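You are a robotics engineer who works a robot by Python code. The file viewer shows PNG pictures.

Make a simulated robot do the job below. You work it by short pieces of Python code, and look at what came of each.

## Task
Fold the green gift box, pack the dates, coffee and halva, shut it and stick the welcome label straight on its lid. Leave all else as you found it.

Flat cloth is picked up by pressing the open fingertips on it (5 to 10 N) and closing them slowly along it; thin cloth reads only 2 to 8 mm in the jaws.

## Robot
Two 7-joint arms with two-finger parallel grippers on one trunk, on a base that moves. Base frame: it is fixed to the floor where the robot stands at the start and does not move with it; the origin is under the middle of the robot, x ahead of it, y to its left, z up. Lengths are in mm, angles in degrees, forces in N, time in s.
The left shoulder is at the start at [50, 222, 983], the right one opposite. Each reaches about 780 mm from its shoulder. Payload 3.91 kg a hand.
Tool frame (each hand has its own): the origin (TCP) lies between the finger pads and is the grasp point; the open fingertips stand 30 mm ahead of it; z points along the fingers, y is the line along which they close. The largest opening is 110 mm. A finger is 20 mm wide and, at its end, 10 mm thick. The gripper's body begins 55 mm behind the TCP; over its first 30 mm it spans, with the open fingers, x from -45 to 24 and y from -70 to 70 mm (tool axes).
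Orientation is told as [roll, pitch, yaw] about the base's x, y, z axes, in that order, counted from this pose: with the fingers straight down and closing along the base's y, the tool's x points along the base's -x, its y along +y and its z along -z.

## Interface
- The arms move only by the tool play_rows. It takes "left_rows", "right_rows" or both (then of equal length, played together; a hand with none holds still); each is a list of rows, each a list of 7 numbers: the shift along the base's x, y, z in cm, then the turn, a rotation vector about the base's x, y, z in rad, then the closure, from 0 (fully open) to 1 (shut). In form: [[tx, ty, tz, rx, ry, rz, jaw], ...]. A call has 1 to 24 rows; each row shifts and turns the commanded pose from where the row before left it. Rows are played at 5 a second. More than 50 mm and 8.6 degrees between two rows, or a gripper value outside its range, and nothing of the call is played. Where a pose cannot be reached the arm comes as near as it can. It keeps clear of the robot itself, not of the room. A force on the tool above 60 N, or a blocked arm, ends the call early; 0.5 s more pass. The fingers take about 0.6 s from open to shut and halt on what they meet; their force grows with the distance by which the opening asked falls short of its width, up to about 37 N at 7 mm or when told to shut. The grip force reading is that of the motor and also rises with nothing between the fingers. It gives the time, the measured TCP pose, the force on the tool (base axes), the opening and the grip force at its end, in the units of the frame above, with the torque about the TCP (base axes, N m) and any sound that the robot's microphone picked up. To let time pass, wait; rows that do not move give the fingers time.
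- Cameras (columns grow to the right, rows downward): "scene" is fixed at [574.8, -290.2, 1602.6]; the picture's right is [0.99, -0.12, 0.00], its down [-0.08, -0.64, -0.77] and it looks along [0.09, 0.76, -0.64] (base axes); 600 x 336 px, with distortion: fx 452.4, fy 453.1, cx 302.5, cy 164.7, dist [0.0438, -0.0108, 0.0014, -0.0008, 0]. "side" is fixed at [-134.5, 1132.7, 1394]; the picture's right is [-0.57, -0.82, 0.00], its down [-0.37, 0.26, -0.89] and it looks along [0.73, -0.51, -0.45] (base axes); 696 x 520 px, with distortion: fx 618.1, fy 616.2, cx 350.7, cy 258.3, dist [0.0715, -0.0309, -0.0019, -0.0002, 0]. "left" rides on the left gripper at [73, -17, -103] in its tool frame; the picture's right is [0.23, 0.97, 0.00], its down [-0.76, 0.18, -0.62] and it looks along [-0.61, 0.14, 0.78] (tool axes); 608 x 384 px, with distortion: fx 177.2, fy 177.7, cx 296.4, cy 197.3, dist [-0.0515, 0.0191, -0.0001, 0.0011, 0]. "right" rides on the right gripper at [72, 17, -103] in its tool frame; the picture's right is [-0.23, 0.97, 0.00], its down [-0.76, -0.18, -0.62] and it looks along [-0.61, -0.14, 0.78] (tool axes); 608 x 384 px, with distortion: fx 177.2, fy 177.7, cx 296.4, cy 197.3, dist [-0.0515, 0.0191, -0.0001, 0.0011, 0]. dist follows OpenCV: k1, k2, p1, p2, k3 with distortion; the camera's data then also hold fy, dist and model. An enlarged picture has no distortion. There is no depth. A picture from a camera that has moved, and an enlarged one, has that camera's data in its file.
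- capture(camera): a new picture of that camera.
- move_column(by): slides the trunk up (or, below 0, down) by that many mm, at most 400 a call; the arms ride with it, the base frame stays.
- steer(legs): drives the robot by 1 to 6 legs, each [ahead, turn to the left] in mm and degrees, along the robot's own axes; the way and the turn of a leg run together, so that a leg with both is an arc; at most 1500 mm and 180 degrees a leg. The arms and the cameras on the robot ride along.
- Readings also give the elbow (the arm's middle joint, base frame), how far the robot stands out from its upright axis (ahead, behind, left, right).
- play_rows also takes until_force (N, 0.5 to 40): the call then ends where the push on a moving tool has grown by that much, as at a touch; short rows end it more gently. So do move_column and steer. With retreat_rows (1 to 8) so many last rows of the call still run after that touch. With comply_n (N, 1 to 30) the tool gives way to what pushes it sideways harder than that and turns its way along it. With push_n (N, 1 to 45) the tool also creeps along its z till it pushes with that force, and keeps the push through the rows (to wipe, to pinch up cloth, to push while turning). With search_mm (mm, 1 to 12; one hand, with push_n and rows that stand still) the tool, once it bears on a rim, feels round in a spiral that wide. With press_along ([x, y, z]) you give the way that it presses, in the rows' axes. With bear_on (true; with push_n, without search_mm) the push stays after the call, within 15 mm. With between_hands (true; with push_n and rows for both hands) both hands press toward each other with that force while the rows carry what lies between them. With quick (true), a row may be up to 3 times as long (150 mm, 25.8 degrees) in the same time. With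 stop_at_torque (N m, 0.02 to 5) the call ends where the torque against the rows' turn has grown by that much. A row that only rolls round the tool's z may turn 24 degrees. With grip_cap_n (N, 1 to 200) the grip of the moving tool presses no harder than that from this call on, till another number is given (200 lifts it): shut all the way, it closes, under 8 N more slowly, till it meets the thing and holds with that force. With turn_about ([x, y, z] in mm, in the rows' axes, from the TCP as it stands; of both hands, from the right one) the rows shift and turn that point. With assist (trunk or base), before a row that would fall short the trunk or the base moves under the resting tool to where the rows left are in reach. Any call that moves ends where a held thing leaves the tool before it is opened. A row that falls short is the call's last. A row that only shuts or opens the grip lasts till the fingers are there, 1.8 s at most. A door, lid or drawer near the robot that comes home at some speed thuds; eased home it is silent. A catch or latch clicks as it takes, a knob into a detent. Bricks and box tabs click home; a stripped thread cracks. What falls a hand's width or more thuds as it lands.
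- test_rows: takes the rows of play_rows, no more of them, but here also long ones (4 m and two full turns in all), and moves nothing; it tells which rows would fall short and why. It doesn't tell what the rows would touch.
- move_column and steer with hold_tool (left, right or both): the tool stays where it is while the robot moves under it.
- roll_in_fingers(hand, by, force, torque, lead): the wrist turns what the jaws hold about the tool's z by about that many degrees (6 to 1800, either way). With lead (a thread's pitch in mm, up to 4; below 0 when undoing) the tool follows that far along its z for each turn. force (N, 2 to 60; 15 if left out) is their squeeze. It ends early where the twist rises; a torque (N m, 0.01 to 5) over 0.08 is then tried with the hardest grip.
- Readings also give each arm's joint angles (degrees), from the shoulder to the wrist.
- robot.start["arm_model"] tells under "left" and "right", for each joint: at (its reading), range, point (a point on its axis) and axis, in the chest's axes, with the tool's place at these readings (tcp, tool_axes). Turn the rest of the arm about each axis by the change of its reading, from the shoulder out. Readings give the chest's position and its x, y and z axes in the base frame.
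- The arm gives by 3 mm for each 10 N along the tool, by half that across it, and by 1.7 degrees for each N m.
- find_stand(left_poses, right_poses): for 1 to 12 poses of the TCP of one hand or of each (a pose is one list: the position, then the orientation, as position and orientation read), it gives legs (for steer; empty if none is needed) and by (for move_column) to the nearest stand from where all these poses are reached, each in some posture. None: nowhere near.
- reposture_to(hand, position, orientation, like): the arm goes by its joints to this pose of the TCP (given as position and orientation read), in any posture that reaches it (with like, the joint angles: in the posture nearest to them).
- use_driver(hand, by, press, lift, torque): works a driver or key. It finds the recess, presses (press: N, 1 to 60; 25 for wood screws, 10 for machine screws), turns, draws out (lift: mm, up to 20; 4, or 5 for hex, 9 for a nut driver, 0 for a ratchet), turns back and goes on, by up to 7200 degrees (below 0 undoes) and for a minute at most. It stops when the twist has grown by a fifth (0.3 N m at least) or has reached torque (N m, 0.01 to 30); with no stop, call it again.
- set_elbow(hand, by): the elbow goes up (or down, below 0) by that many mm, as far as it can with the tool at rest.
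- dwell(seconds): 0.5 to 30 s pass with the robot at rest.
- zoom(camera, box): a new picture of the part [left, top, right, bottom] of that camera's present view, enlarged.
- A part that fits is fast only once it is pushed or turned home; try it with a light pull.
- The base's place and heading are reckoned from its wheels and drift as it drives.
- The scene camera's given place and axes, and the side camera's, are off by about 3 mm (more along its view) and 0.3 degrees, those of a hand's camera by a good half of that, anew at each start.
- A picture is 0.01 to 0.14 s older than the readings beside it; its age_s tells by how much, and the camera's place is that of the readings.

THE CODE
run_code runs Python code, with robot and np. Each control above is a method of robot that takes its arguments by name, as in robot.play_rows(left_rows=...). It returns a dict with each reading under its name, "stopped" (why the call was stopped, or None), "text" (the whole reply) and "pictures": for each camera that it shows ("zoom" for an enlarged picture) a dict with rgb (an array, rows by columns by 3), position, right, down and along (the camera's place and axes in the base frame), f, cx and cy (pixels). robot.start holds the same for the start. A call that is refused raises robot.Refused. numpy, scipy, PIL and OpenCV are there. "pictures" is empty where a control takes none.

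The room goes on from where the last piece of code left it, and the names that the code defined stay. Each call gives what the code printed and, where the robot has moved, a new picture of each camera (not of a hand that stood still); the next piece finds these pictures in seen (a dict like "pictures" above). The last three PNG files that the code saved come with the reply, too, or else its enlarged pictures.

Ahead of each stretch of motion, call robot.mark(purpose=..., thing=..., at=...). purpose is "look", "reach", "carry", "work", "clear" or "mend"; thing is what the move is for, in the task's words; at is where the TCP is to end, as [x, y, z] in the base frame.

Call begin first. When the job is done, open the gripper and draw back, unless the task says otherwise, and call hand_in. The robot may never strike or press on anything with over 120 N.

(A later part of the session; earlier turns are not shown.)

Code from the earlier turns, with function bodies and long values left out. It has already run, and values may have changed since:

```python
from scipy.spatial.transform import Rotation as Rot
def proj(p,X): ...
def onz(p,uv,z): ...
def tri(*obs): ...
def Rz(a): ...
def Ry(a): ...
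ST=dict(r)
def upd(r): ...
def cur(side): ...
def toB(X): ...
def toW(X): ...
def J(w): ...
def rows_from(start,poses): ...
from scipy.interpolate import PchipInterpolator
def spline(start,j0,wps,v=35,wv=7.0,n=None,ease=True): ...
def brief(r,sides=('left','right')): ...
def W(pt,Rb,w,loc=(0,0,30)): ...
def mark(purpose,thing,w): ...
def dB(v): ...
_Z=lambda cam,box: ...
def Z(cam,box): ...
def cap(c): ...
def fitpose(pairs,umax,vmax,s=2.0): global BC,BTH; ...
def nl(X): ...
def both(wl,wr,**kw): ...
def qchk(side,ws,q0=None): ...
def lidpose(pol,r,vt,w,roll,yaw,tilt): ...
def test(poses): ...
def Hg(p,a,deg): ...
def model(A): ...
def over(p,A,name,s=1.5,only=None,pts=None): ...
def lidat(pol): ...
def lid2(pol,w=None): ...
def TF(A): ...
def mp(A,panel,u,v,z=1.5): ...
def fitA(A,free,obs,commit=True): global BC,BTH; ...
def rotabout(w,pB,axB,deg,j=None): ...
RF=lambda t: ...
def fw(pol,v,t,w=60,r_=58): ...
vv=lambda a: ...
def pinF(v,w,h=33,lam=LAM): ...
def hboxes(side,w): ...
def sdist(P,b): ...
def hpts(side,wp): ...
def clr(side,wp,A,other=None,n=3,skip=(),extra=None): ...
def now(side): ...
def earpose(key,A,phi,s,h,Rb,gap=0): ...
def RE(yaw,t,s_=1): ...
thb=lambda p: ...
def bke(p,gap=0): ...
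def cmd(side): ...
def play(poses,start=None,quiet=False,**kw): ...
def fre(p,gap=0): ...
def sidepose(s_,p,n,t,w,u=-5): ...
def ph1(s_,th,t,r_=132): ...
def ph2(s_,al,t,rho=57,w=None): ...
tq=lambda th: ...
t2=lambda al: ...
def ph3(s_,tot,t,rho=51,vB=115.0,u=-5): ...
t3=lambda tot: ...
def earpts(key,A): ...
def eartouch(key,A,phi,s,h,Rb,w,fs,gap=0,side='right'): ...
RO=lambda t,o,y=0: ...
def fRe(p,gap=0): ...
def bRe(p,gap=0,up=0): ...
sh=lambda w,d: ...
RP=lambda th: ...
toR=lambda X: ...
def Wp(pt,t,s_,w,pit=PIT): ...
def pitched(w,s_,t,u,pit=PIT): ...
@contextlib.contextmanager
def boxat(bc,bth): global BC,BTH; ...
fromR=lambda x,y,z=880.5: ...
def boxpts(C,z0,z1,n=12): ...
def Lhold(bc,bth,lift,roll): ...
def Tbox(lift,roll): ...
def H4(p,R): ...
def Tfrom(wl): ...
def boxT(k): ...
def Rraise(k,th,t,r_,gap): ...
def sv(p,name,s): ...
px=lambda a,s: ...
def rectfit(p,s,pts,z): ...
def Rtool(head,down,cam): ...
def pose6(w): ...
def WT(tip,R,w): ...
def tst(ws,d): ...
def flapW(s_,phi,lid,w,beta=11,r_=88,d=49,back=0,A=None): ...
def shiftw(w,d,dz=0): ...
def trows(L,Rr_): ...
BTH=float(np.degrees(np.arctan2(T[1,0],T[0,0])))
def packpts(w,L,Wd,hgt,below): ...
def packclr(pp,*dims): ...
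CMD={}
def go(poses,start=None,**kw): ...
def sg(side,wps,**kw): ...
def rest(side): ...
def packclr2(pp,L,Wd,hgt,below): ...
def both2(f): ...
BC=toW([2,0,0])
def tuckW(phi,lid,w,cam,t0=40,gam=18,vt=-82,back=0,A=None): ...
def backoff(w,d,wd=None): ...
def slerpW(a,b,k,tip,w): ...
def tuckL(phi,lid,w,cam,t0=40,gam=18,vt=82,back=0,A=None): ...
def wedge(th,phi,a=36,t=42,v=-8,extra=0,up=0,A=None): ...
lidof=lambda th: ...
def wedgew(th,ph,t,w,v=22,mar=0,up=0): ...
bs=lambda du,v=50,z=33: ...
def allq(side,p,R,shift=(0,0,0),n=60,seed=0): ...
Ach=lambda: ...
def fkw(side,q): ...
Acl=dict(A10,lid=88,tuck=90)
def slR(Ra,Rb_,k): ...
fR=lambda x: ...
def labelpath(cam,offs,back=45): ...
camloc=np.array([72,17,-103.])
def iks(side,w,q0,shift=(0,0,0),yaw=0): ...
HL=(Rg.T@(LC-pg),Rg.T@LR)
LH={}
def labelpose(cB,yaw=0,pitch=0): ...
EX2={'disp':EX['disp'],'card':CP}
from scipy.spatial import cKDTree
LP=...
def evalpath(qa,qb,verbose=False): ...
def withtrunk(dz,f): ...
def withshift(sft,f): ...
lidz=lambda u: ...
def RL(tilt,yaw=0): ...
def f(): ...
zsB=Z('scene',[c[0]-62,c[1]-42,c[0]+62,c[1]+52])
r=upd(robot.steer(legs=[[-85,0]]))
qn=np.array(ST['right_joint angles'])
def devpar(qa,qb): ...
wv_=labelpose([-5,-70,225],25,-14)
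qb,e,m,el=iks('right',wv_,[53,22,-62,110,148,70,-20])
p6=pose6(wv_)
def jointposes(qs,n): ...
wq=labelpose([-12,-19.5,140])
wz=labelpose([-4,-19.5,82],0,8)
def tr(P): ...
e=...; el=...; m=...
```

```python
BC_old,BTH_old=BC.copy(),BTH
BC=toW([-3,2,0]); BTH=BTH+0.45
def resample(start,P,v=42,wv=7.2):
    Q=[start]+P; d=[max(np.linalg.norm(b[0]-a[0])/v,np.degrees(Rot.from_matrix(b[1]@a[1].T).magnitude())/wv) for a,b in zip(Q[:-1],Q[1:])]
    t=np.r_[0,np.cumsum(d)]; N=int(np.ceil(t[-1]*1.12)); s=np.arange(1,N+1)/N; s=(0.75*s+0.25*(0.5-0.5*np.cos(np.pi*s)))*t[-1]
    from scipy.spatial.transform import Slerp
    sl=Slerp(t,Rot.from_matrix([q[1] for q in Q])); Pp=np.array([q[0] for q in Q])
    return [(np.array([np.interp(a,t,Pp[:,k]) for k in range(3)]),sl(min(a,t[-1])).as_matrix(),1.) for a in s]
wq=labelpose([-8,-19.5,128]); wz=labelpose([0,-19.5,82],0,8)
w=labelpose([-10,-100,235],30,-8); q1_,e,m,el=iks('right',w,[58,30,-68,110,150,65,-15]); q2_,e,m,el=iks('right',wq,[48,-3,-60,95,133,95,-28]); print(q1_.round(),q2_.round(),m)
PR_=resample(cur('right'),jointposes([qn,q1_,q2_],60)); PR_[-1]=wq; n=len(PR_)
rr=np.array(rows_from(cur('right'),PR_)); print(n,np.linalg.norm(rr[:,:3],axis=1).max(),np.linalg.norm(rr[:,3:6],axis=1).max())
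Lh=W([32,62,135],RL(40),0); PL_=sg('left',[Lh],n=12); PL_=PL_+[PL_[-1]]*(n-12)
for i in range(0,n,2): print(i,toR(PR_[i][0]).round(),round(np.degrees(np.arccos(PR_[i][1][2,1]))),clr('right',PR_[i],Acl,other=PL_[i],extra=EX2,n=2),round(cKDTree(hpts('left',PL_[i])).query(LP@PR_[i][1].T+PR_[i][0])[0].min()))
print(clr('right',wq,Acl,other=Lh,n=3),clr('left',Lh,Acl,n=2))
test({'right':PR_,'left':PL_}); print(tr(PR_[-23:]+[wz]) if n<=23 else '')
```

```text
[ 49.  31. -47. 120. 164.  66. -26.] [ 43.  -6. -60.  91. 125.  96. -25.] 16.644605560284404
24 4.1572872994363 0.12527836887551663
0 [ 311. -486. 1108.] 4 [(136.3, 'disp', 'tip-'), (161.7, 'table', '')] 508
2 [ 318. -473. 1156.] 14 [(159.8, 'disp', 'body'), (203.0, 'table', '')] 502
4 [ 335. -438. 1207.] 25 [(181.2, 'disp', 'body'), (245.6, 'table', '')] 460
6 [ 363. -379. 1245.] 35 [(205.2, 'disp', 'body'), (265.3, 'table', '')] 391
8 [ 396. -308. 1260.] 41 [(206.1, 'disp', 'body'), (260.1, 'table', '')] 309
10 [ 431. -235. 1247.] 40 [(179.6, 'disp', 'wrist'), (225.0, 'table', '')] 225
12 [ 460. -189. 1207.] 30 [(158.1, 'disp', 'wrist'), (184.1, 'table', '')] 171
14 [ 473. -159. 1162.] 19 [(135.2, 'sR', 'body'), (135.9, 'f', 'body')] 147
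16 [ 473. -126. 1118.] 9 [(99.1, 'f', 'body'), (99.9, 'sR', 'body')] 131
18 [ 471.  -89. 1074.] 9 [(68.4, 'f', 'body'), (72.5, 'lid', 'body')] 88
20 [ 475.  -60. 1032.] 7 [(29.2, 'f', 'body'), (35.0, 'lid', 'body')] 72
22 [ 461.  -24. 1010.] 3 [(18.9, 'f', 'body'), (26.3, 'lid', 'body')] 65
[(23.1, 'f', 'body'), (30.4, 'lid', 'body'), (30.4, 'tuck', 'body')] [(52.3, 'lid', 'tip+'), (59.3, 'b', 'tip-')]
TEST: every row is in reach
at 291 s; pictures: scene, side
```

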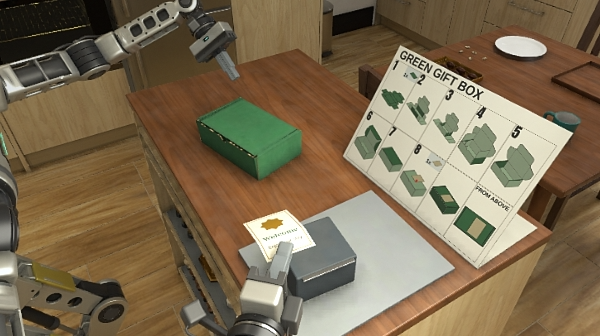

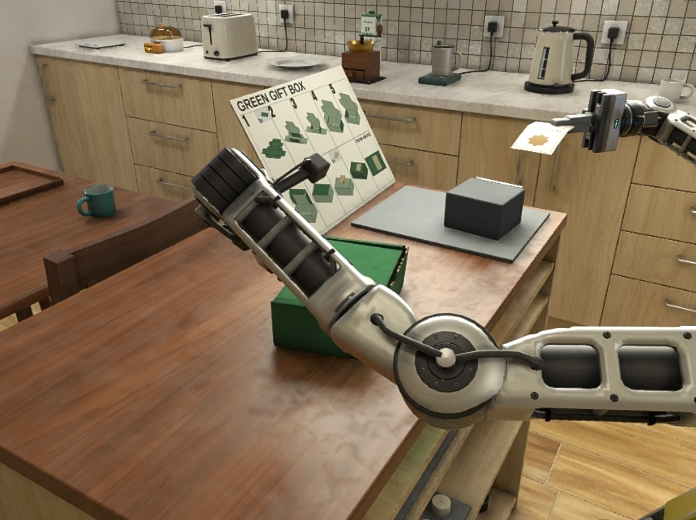

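```python
wq=labelpose([-14,-22,165]); q2_,e,m,el=iks('right',wq,[48,-3,-60,95,133,95,-28])
PR_=resample(cur('right'),jointposes([qn,q1_,q2_],60)); PR_[-1]=wq; n=len(PR_)
Lh=W([34,72,135],RL(40),0); PL_=sg('left',[Lh],n=12); PL_=PL_+[PL_[-1]]*(n-12)
print(n,min(clr('right',a,Acl,other=b,extra=EX2,n=1)[0] for a,b in zip(PR_,PL_)),min(round(cKDTree(hpts('left',b)).query(LP@a[1].T+a[0])[0].min()) for a,b in zip(PR_,PL_)))
t2=tr(PR_[:23]+[wz]); print(t2)
if test({'right':PR_,'left':PL_}) and t2.startswith('every'):
    mark('carry','welcome label',wq)
    r=go({'right':PR_,'left':PL_}); print(toR(ST['right_elbow']),ST['chest position'],'aim',wq[0],ST['right_position'])
    ps=cap('scene'); c=proj(ps,toW([0,0,100]))[0]; zs=Z('scene',[c[0]-70,c[1]-50,c[0]+70,c[1]+55]); sv(zs,'a.png',2)
    pl=cap('left'); sv(pl,'b.png',2)
```

```text
22 (36.8, 'f', 'body') 49
every row is in reach
TEST: every row is in reach
right tipB [-55.9 -22.  165.7] zdir [ 79. -62.  -1.] F(B) [0.5 1.  0.5] T(B)*100 [-0.8 -5.8  1. ] w 0.5 q [ 47.  -6. -58.  94. 128.  99. -30.]
left tipB [ 33.7  72.2 134.6] zdir [  3. -64. -77.] F(B) [-1.1  0.2  0. ] T(B)*100 [-0.6 -0.8  1. ] w 0.0 q [ 81.  22. -50.  56.  90. -86. 132.]
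t: 299.2 | left joints allow a turn about the tool's z of: [300.0, -40.0] | right joints allow a turn about the tool's z of: [190.0, -160.0]
[ 189.4 -167.   917. ] [25.8, 375.5, 1107.4] aim [ 498.4  601.4 1045.8] [498.2, 601.3, 1046.5]
at 299 s; pictures: scene, right, left, side, a.png, b.png
```

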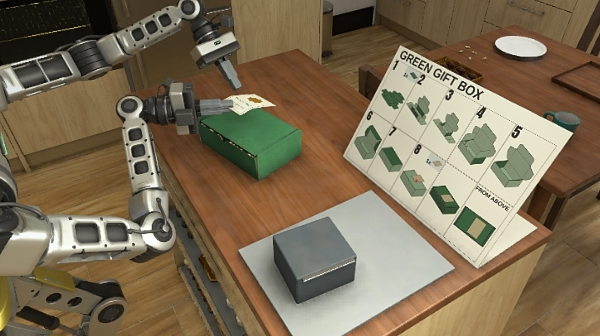

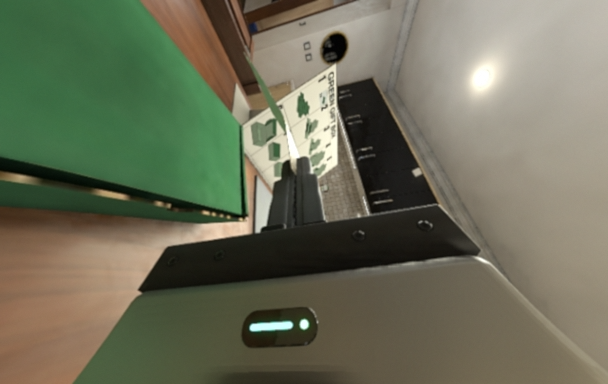

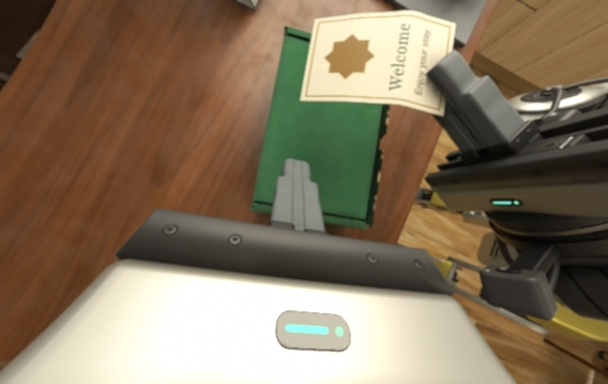

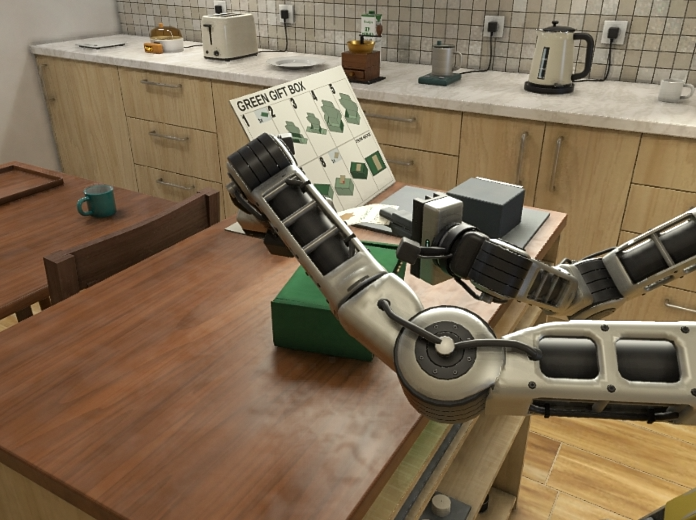

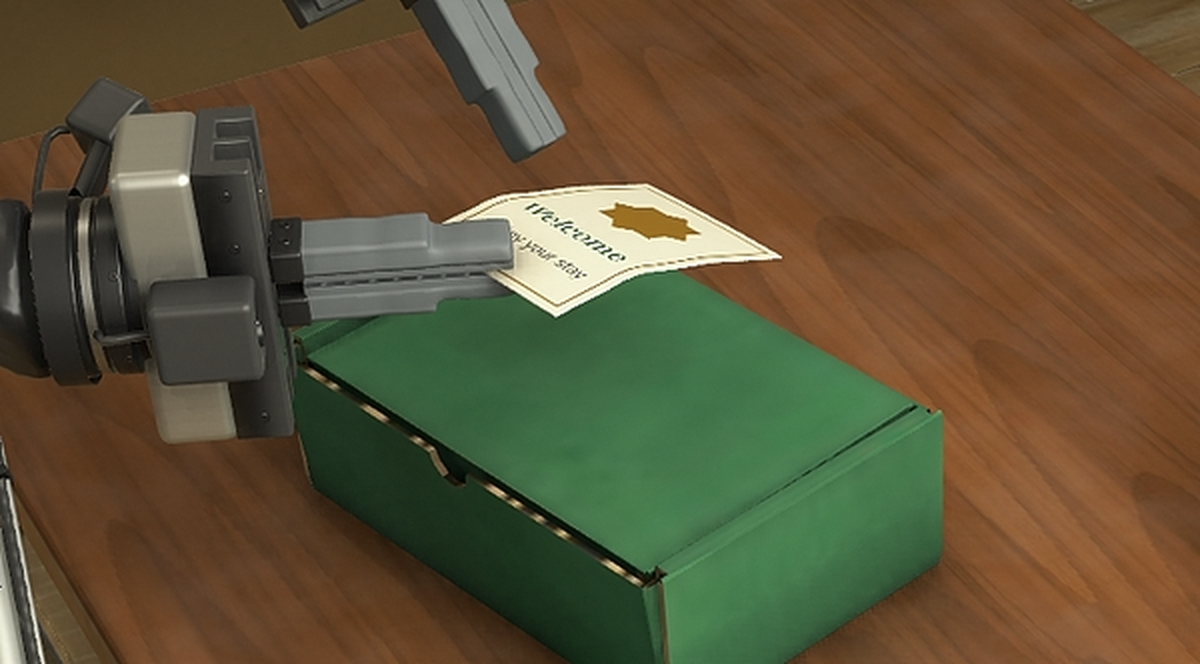

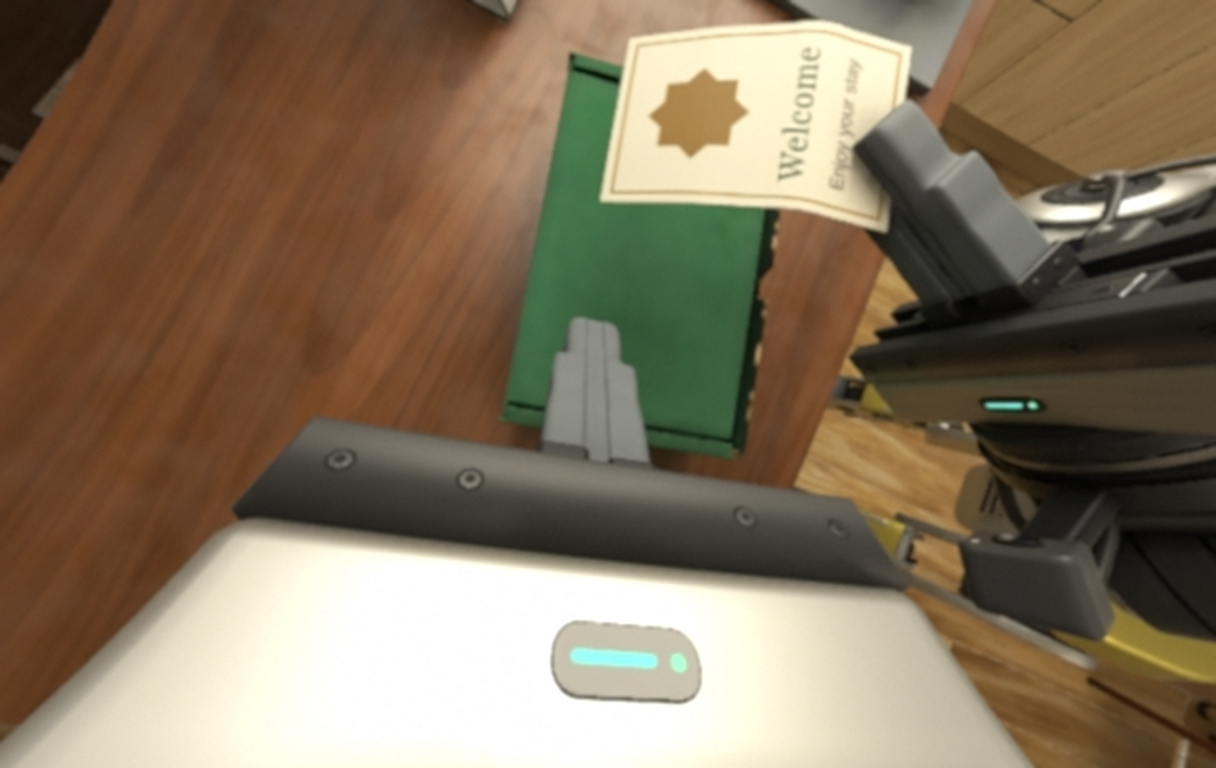

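```python
zL=Z('left',[235,0,475,240]); sv(zL,'b.png',2.2); print(zL['rgb'].shape)
zL1=Z('left',[275,0,470,122]); sv(zL1,'c.png',2)
zL2=Z('left',[240,150,400,240]); sv(zL2,'a.png',2)
```

```text
(384, 608, 3)
at 299 s; pictures: b.png, c.png, a.png
```

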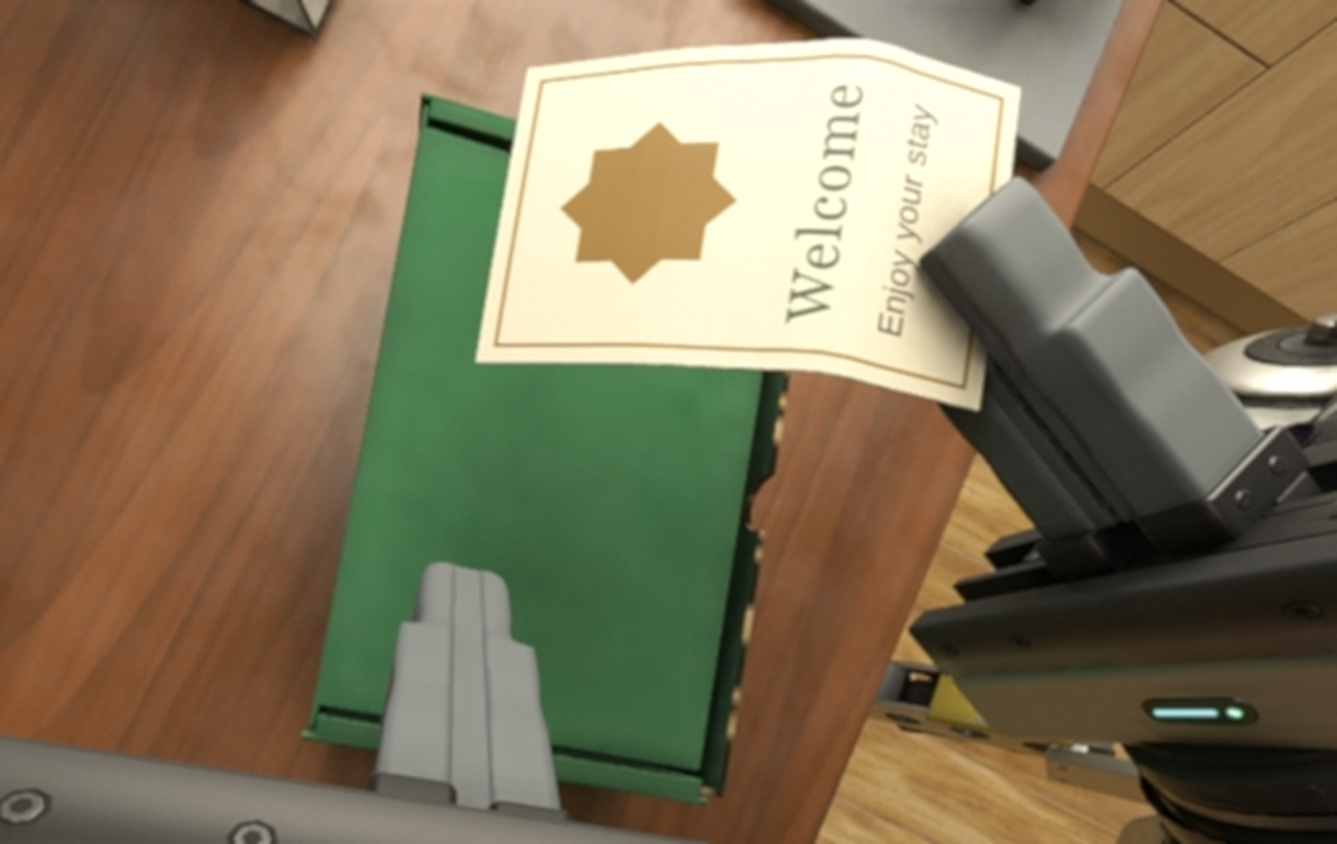

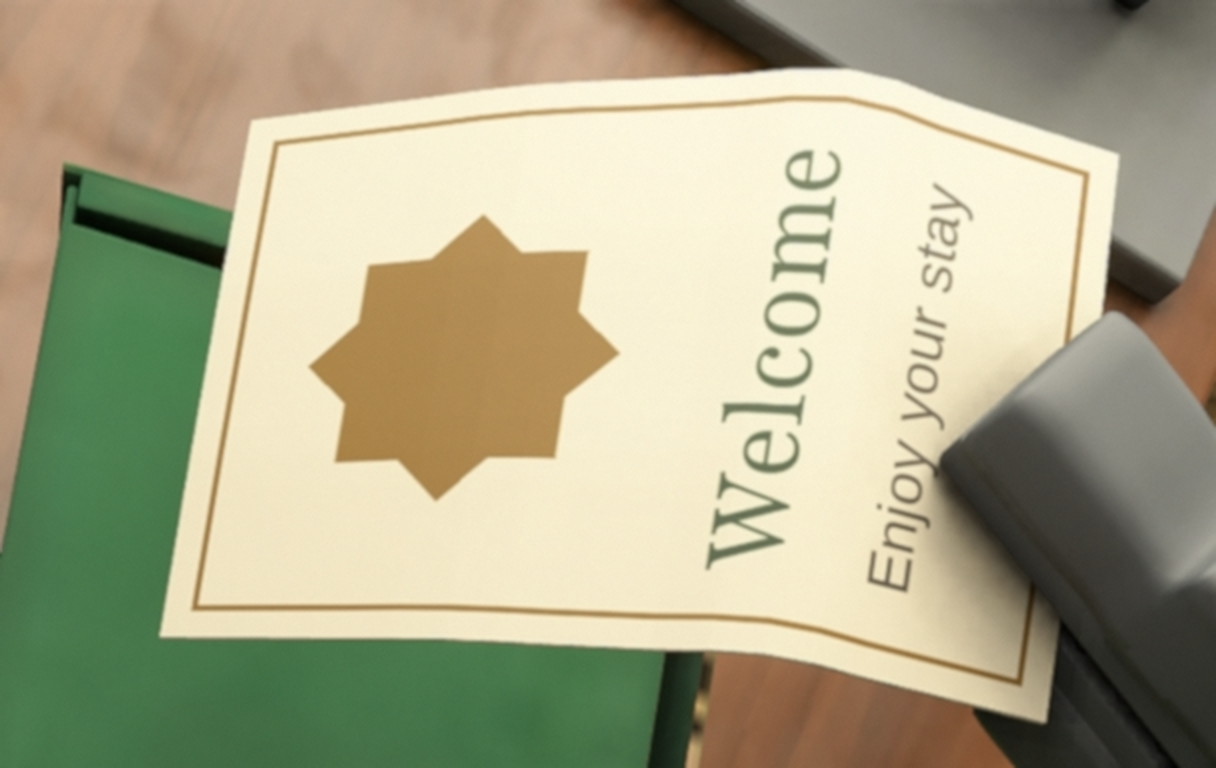

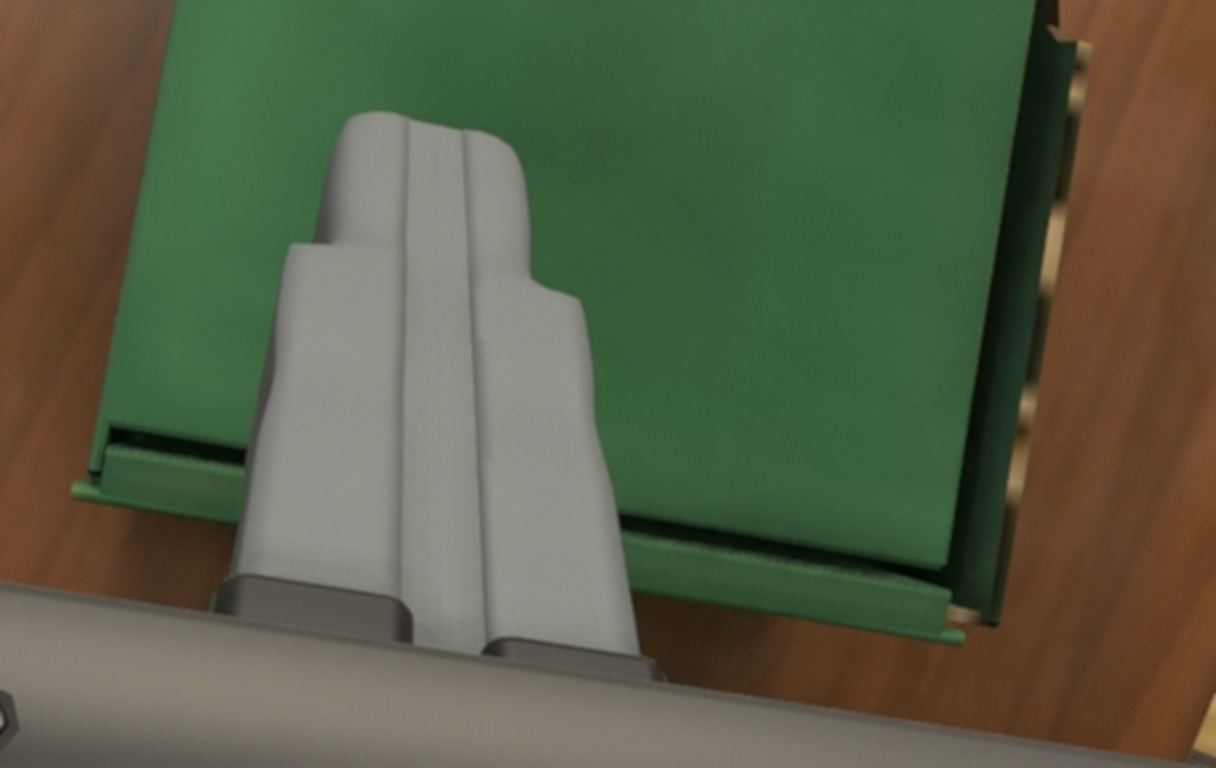

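```python
print('left cam at',toB(zL['position']))
for k,a,b in (('starL',(160,636),(647,183)),('starR',(251,121),(781,259)),('freeR',(1120,155),(556,317))):
    X,e=tri((zL1,px(a,2)),(zs,px(b,2))); pred=cur('right')[0]+cur('right')[1]@LH[k]; print(k,toB(X).round(1),e,'pred',toB(pred).round(1))
print('freeL',toB(onz(zL1,px((1046,722),2),BC[2]+167)).round(1),toB(cur('right')[0]+cur('right')[1]@LH['freeL']).round(1))
for k,p_,s_,a,b in (('wall br',zL1,2,(63,163),(960,284)),('wall bl',zL2,2,(71,493),(533,48)),('wall fl',zL2,2,(964,641),(224,204)),('lid br',zL1,2,(73,223),(929,276)),('lid bl',zL2,2,(108,426),(543,61)),('lid fl',zL2,2,(943,567),(252,222))):
    X,e=tri((p_,px(a,s_)),(zsB,px(b,2))); print(k,toB(X).round(1),e)
for k,a,z in (('back edge',(422,128),75.5),('back edge',(315,707),75.5),('front edge',(764,374),71),('front edge',(701,768),71)): print(k,toB(onz(zL,px(a,2.2),BC[2]+z)).round(1))
```

```text
left cam at [ 44.7 102.5 281.2]
starL [ 41.   16.6 137.9] [0.7, 0.7] pred [ 39.3  15.2 142.3]
starR [ 41.  -60.  136.1] [0.2, 0.2] pred [ 38.5 -61.  141.3]
freeR [-68.3 -60.3 162.4] [0.6, 0.6] pred [-71.7 -60.9 165.9]
freeL [-65.8  18.6 167. ] [-71.   14.9 167.4]
wall br [  74.8 -111.4   72.6] [0.4, 0.4]
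wall bl [ 73.9 117.6  73.8] [0.8, 0.8]
wall fl [-72.4 117.1  73.1] [0.3, 0.3]
lid br [  70.7 -100.    72.6] [0.5, 0.5]
lid bl [ 70.1 106.7  74.2] [0.5, 0.5]
lid fl [-69.  105.8  68.9] [0.3, 0.3]
back edge [ 71.5 -95.9  75.5]
back edge [ 70.6 107.5  75.5]
front edge [-68.3 -44.5  71. ]
front edge [-68.9 105.   71. ]
at 299 s; pictures: none, as the robot has not moved
```

```python
def grippose(u,z,pitch,v=-17.2,yaw=0.15,w=0):
    "tool pose with the label's point 41 mm before its centre at (u,v,z)"
    Rl=Rz(BTH+yaw)@Ry(pitch); R=Rl@HL[1].T; g=HL[0]+HL[1]@np.array([-41,-1,0.]); return (toW([u,v,z])-R@g,R,J(w))
g1=grippose(-38.6,108,0); g2=grippose(-39,100,0.5); g3=grippose(-41.2,89,8)
PR_=sg('right',[g1],v=14); n=len(PR_)
Lh2=W([35,8,118],RL(40),0); PL_=sg('left',[W([35,50,130],RL(40),0),Lh2],n=n)
print(n,[clr('right',g,dict(Acl,lid=90,tuck=88),other=Lh2,n=3) for g in (g1,g3)],[round(cKDTree(hpts('left',b)).query(LP@a[1].T+a[0])[0].min()) for a,b in zip(PR_,PL_)])
if test({'right':PR_+[g2,g3],'left':PL_+[Lh2,Lh2]}):
    mark('carry','welcome label',g3)
    r=go({'right':PR_,'left':PL_}); print('aim',g1[0],ST['right_position'])
    ps=cap('scene'); c=proj(ps,toW([0,0,75]))[0]; zs=Z('scene',[c[0]-62,c[1]-42,c[0]+62,c[1]+42]); sv(zs,'a.png',2)
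    zL=Z('left',[215,60,475,300]); sv(zL,'b.png',2.2); zr=Z('right',[200,20,340,230]); sv(zr,'c.png',2)
```

```text
5 [[(12.8, 'f', 'body'), (20.3, 'lid', 'body'), (20.3, 'tuck', 'body')], [(4.5, 'f', 'fing-'), (6.3, 'lid', 'tip-'), (8.0, 'tuck', 'fing-')]] [38, 27, 24, 23, 29]
TEST: every row is in reach
right tipB [-37.  -17.2 109.6] zdir [ 79. -62.  -1.] F(B) [ 0.7 -0.1 -0.7] T(B)*100 [-2.  -0.9  1. ] w 0.5 q [ 43.  -7. -60.  86. 125.  94. -22.]
left tipB [ 33.8  10.1 117.4] zdir [  3. -64. -76.] F(B) [ 1.   0.4 -0.1] T(B)*100 [1.8 3.7 0. ] w 0.0 q [ 82.  13. -52.  48.  87. -82. 132.]
t: 300.7 | left joints allow a turn about the tool's z of: [300.0, -40.0] | right joints allow a turn about the tool's z of: [170.0, -170.0]
aim [507.4 616.2 988.8] [509.8, 616.9, 990.4]
at 301 s; pictures: scene, right, left, side, a.png, b.png, c.png
```

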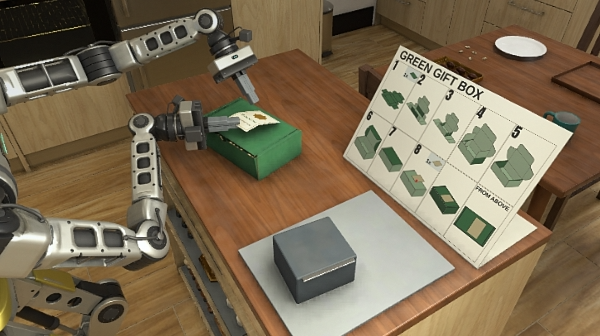

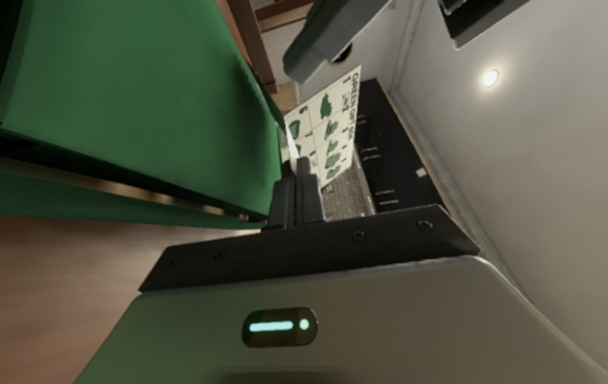

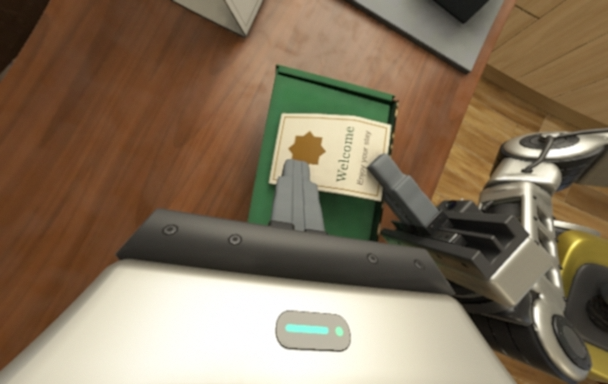

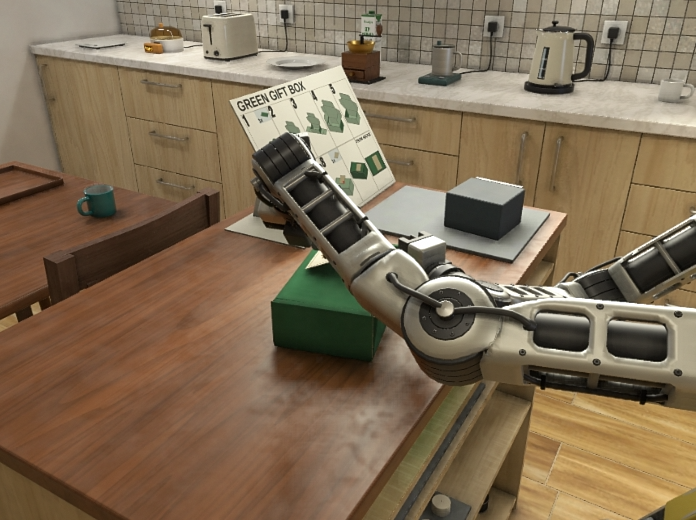

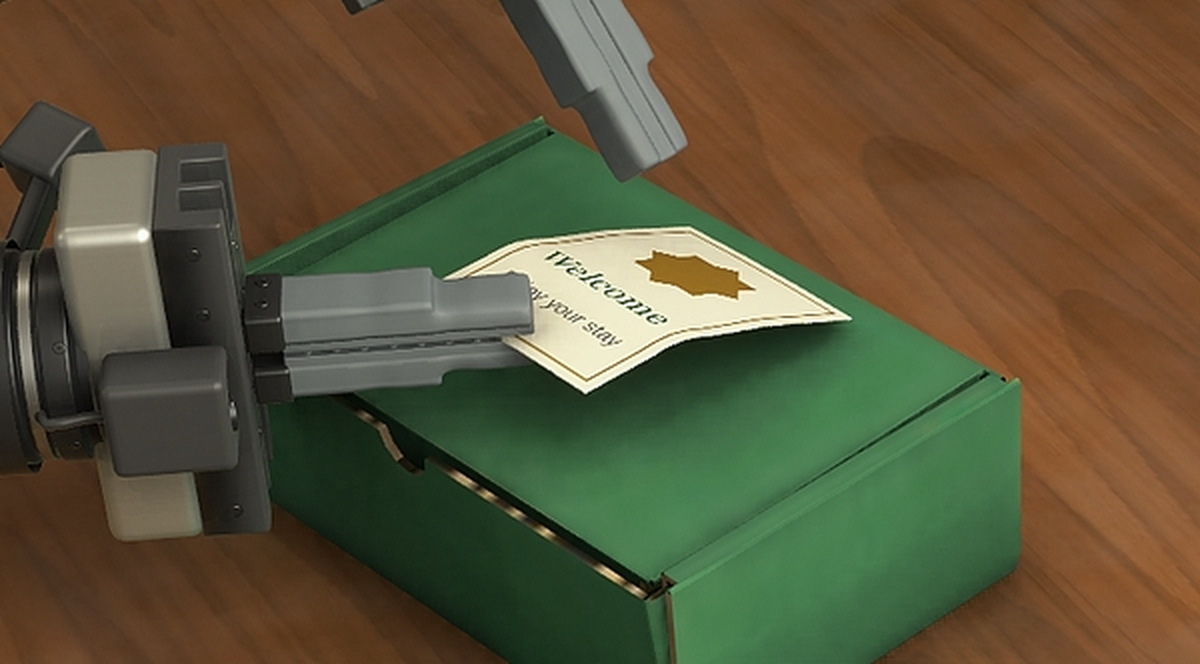

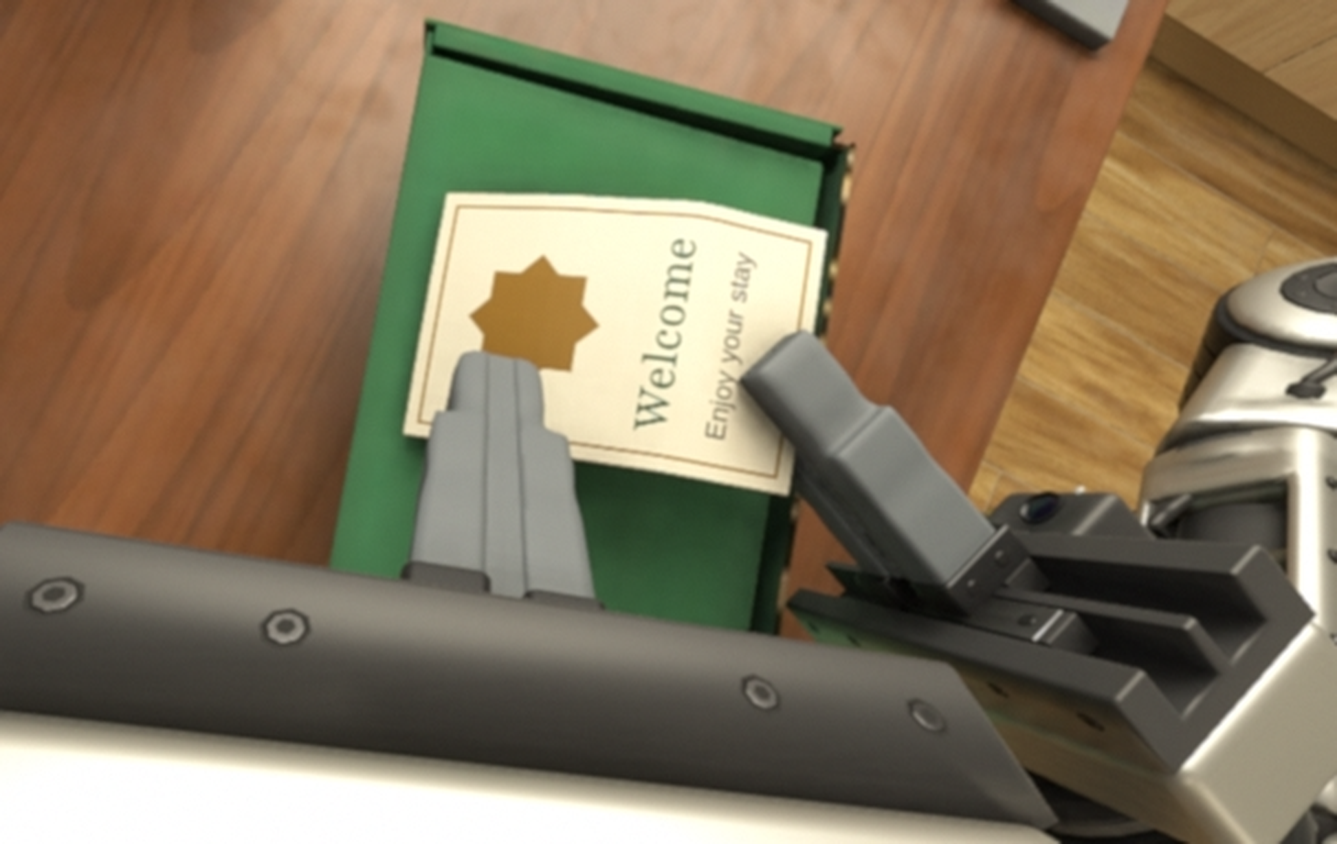

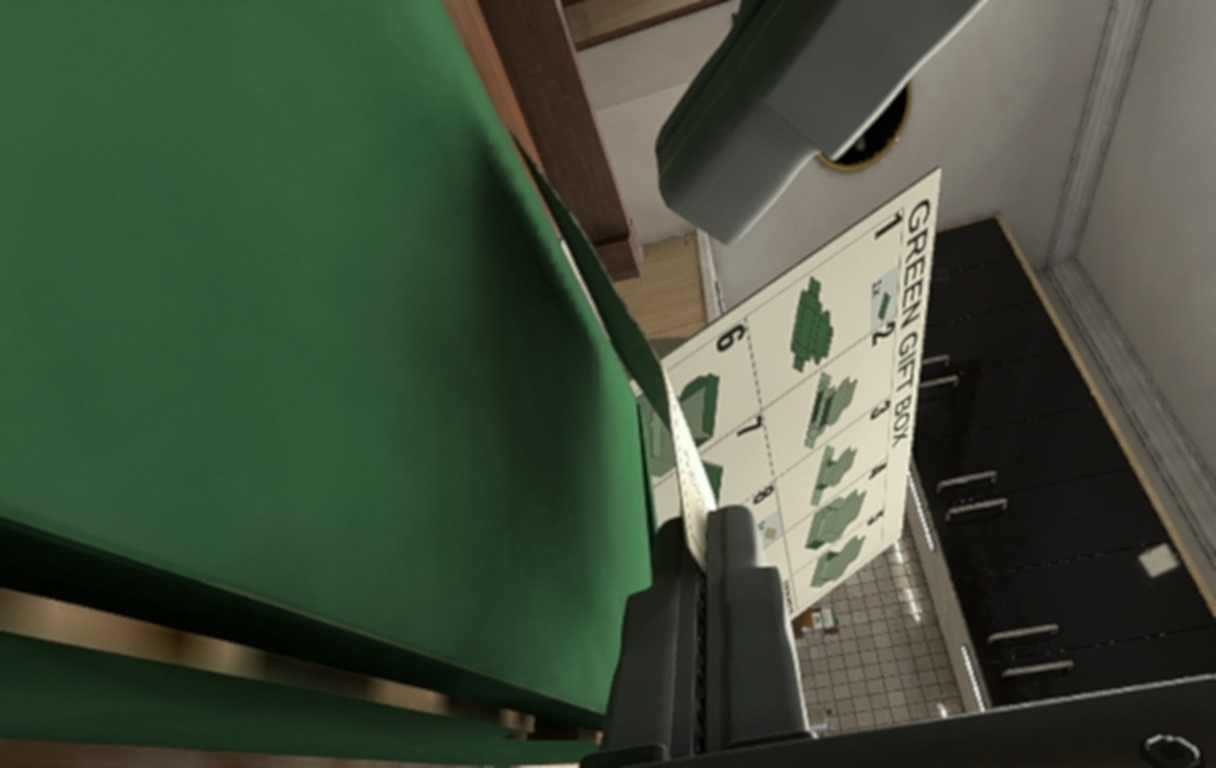

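```python
M={}
for k,a,b in (('starL',(403,433),(690,226)),('starR',(446,193),(852,320)),('freeR',(828,231),(587,394)),('lid br',(433,54),(984,371)),('lid fr',(822,163),(654,581)),('wall br',(426,19),(1019,381)),('wall fr',(841,129),(674,592))):
    X,e=tri((zL,px(a,2.2)),(zs,px(b,2))); M[k]=toB(X); print(k,toB(X).round(1),e)
print('freeL',toB(onz(zL,px((788,495),2.2),BC[2]+M['freeR'][2]+1)).round(1))
for a in ((423,56),(331,568)): print('back edge',toB(onz(zL,px(a,2.2),BC[2]+73)).round(1))
for a in ((822,163),(751,628)): print('front edge',toB(onz(zL,px(a,2.2),BC[2]+69)).round(1))
print('right cam-derived TCP',toB(zr['position']-cur('right')[1]@camloc),'read',toB(cur('right')[0]),'aim',toB(g1[0]))
```

```text
starL [57.8 22.1 78.8] [0.5, 0.5]
starR [ 58.  -54.5  77.4] [0.0, 0.0]
freeR [-51.7 -55.4 105.9] [0.6, 0.6]
lid br [  70.7 -100.3   73.1] [0.3, 0.3]
lid fr [ -68.2 -100.2   69.2] [0.3, 0.3]
wall br [  75.  -111.4   72.5] [0.3, 0.3]
wall fr [ -70.7 -111.5   72.7] [0.7, 0.7]
freeL [-52.3  21.9 106.9]
back edge [ 73.4 -98.6  73. ]
back edge [71.9 67.4 73. ]
front edge [ -68.5 -100.1   69. ]
front edge [-70.1  65.1  69. ]
right cam-derived TCP [-62.7   1.1 108.1] read [-60.6   1.3 109.9] aim [-62.9   2.2 108.3]
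at 301 s; pictures: none, as the robot has not moved
```

```python
g2=grippose(-38.2,102,0); g3=grippose(-40.8,88.5,8)
PR_=[grippose(-38.3,104.5,0),grippose(-38.3,101,0.3),grippose(-39,97,2.6),grippose(-39.8,93,5.2),grippose(-40.5,90,7.2),g3]
Lh3=W([36,-20,94],RL(40),0); PL_=sg('left',[W([35.5,-8,110],RL(40),0),Lh3],n=6)
r=go({'right':PR_,'left':PL_})
ps=cap('scene'); zs=Z('scene',[c[0]-62,c[1]-42,c[0]+62,c[1]+42]); sv(zs,'a.png',2)
zL=Z('left',[215,60,475,300]); sv(zL,'b.png',2.2); zr=Z('right',[200,20,340,230]); sv(zr,'c.png',2)
```

```text
right tipB [-41.8 -15.2  88.2] zdir [ 78. -62. -12.] F(B) [-0.2 -0.4  0.3] T(B)*100 [-1.7  2.7 -3. ] w 0.5 q [ 43.  -7. -59.  87. 130.  96. -27.]
left tipB [ 35.9 -20.3  93.5] zdir [  3. -64. -76.] F(B) [ 0.  -0.3 -1. ] T(B)*100 [ 0.9 -2.   1. ] w 0.0 q [ 82.   8. -54.  42.  87. -78. 130.]
t: 302.4 | left joints allow a turn about the tool's z of: [300.0, -40.0] | right joints allow a turn about the tool's z of: [130.0, -160.0]
at 302 s; pictures: scene, right, left, side, a.png, b.png, c.png
```

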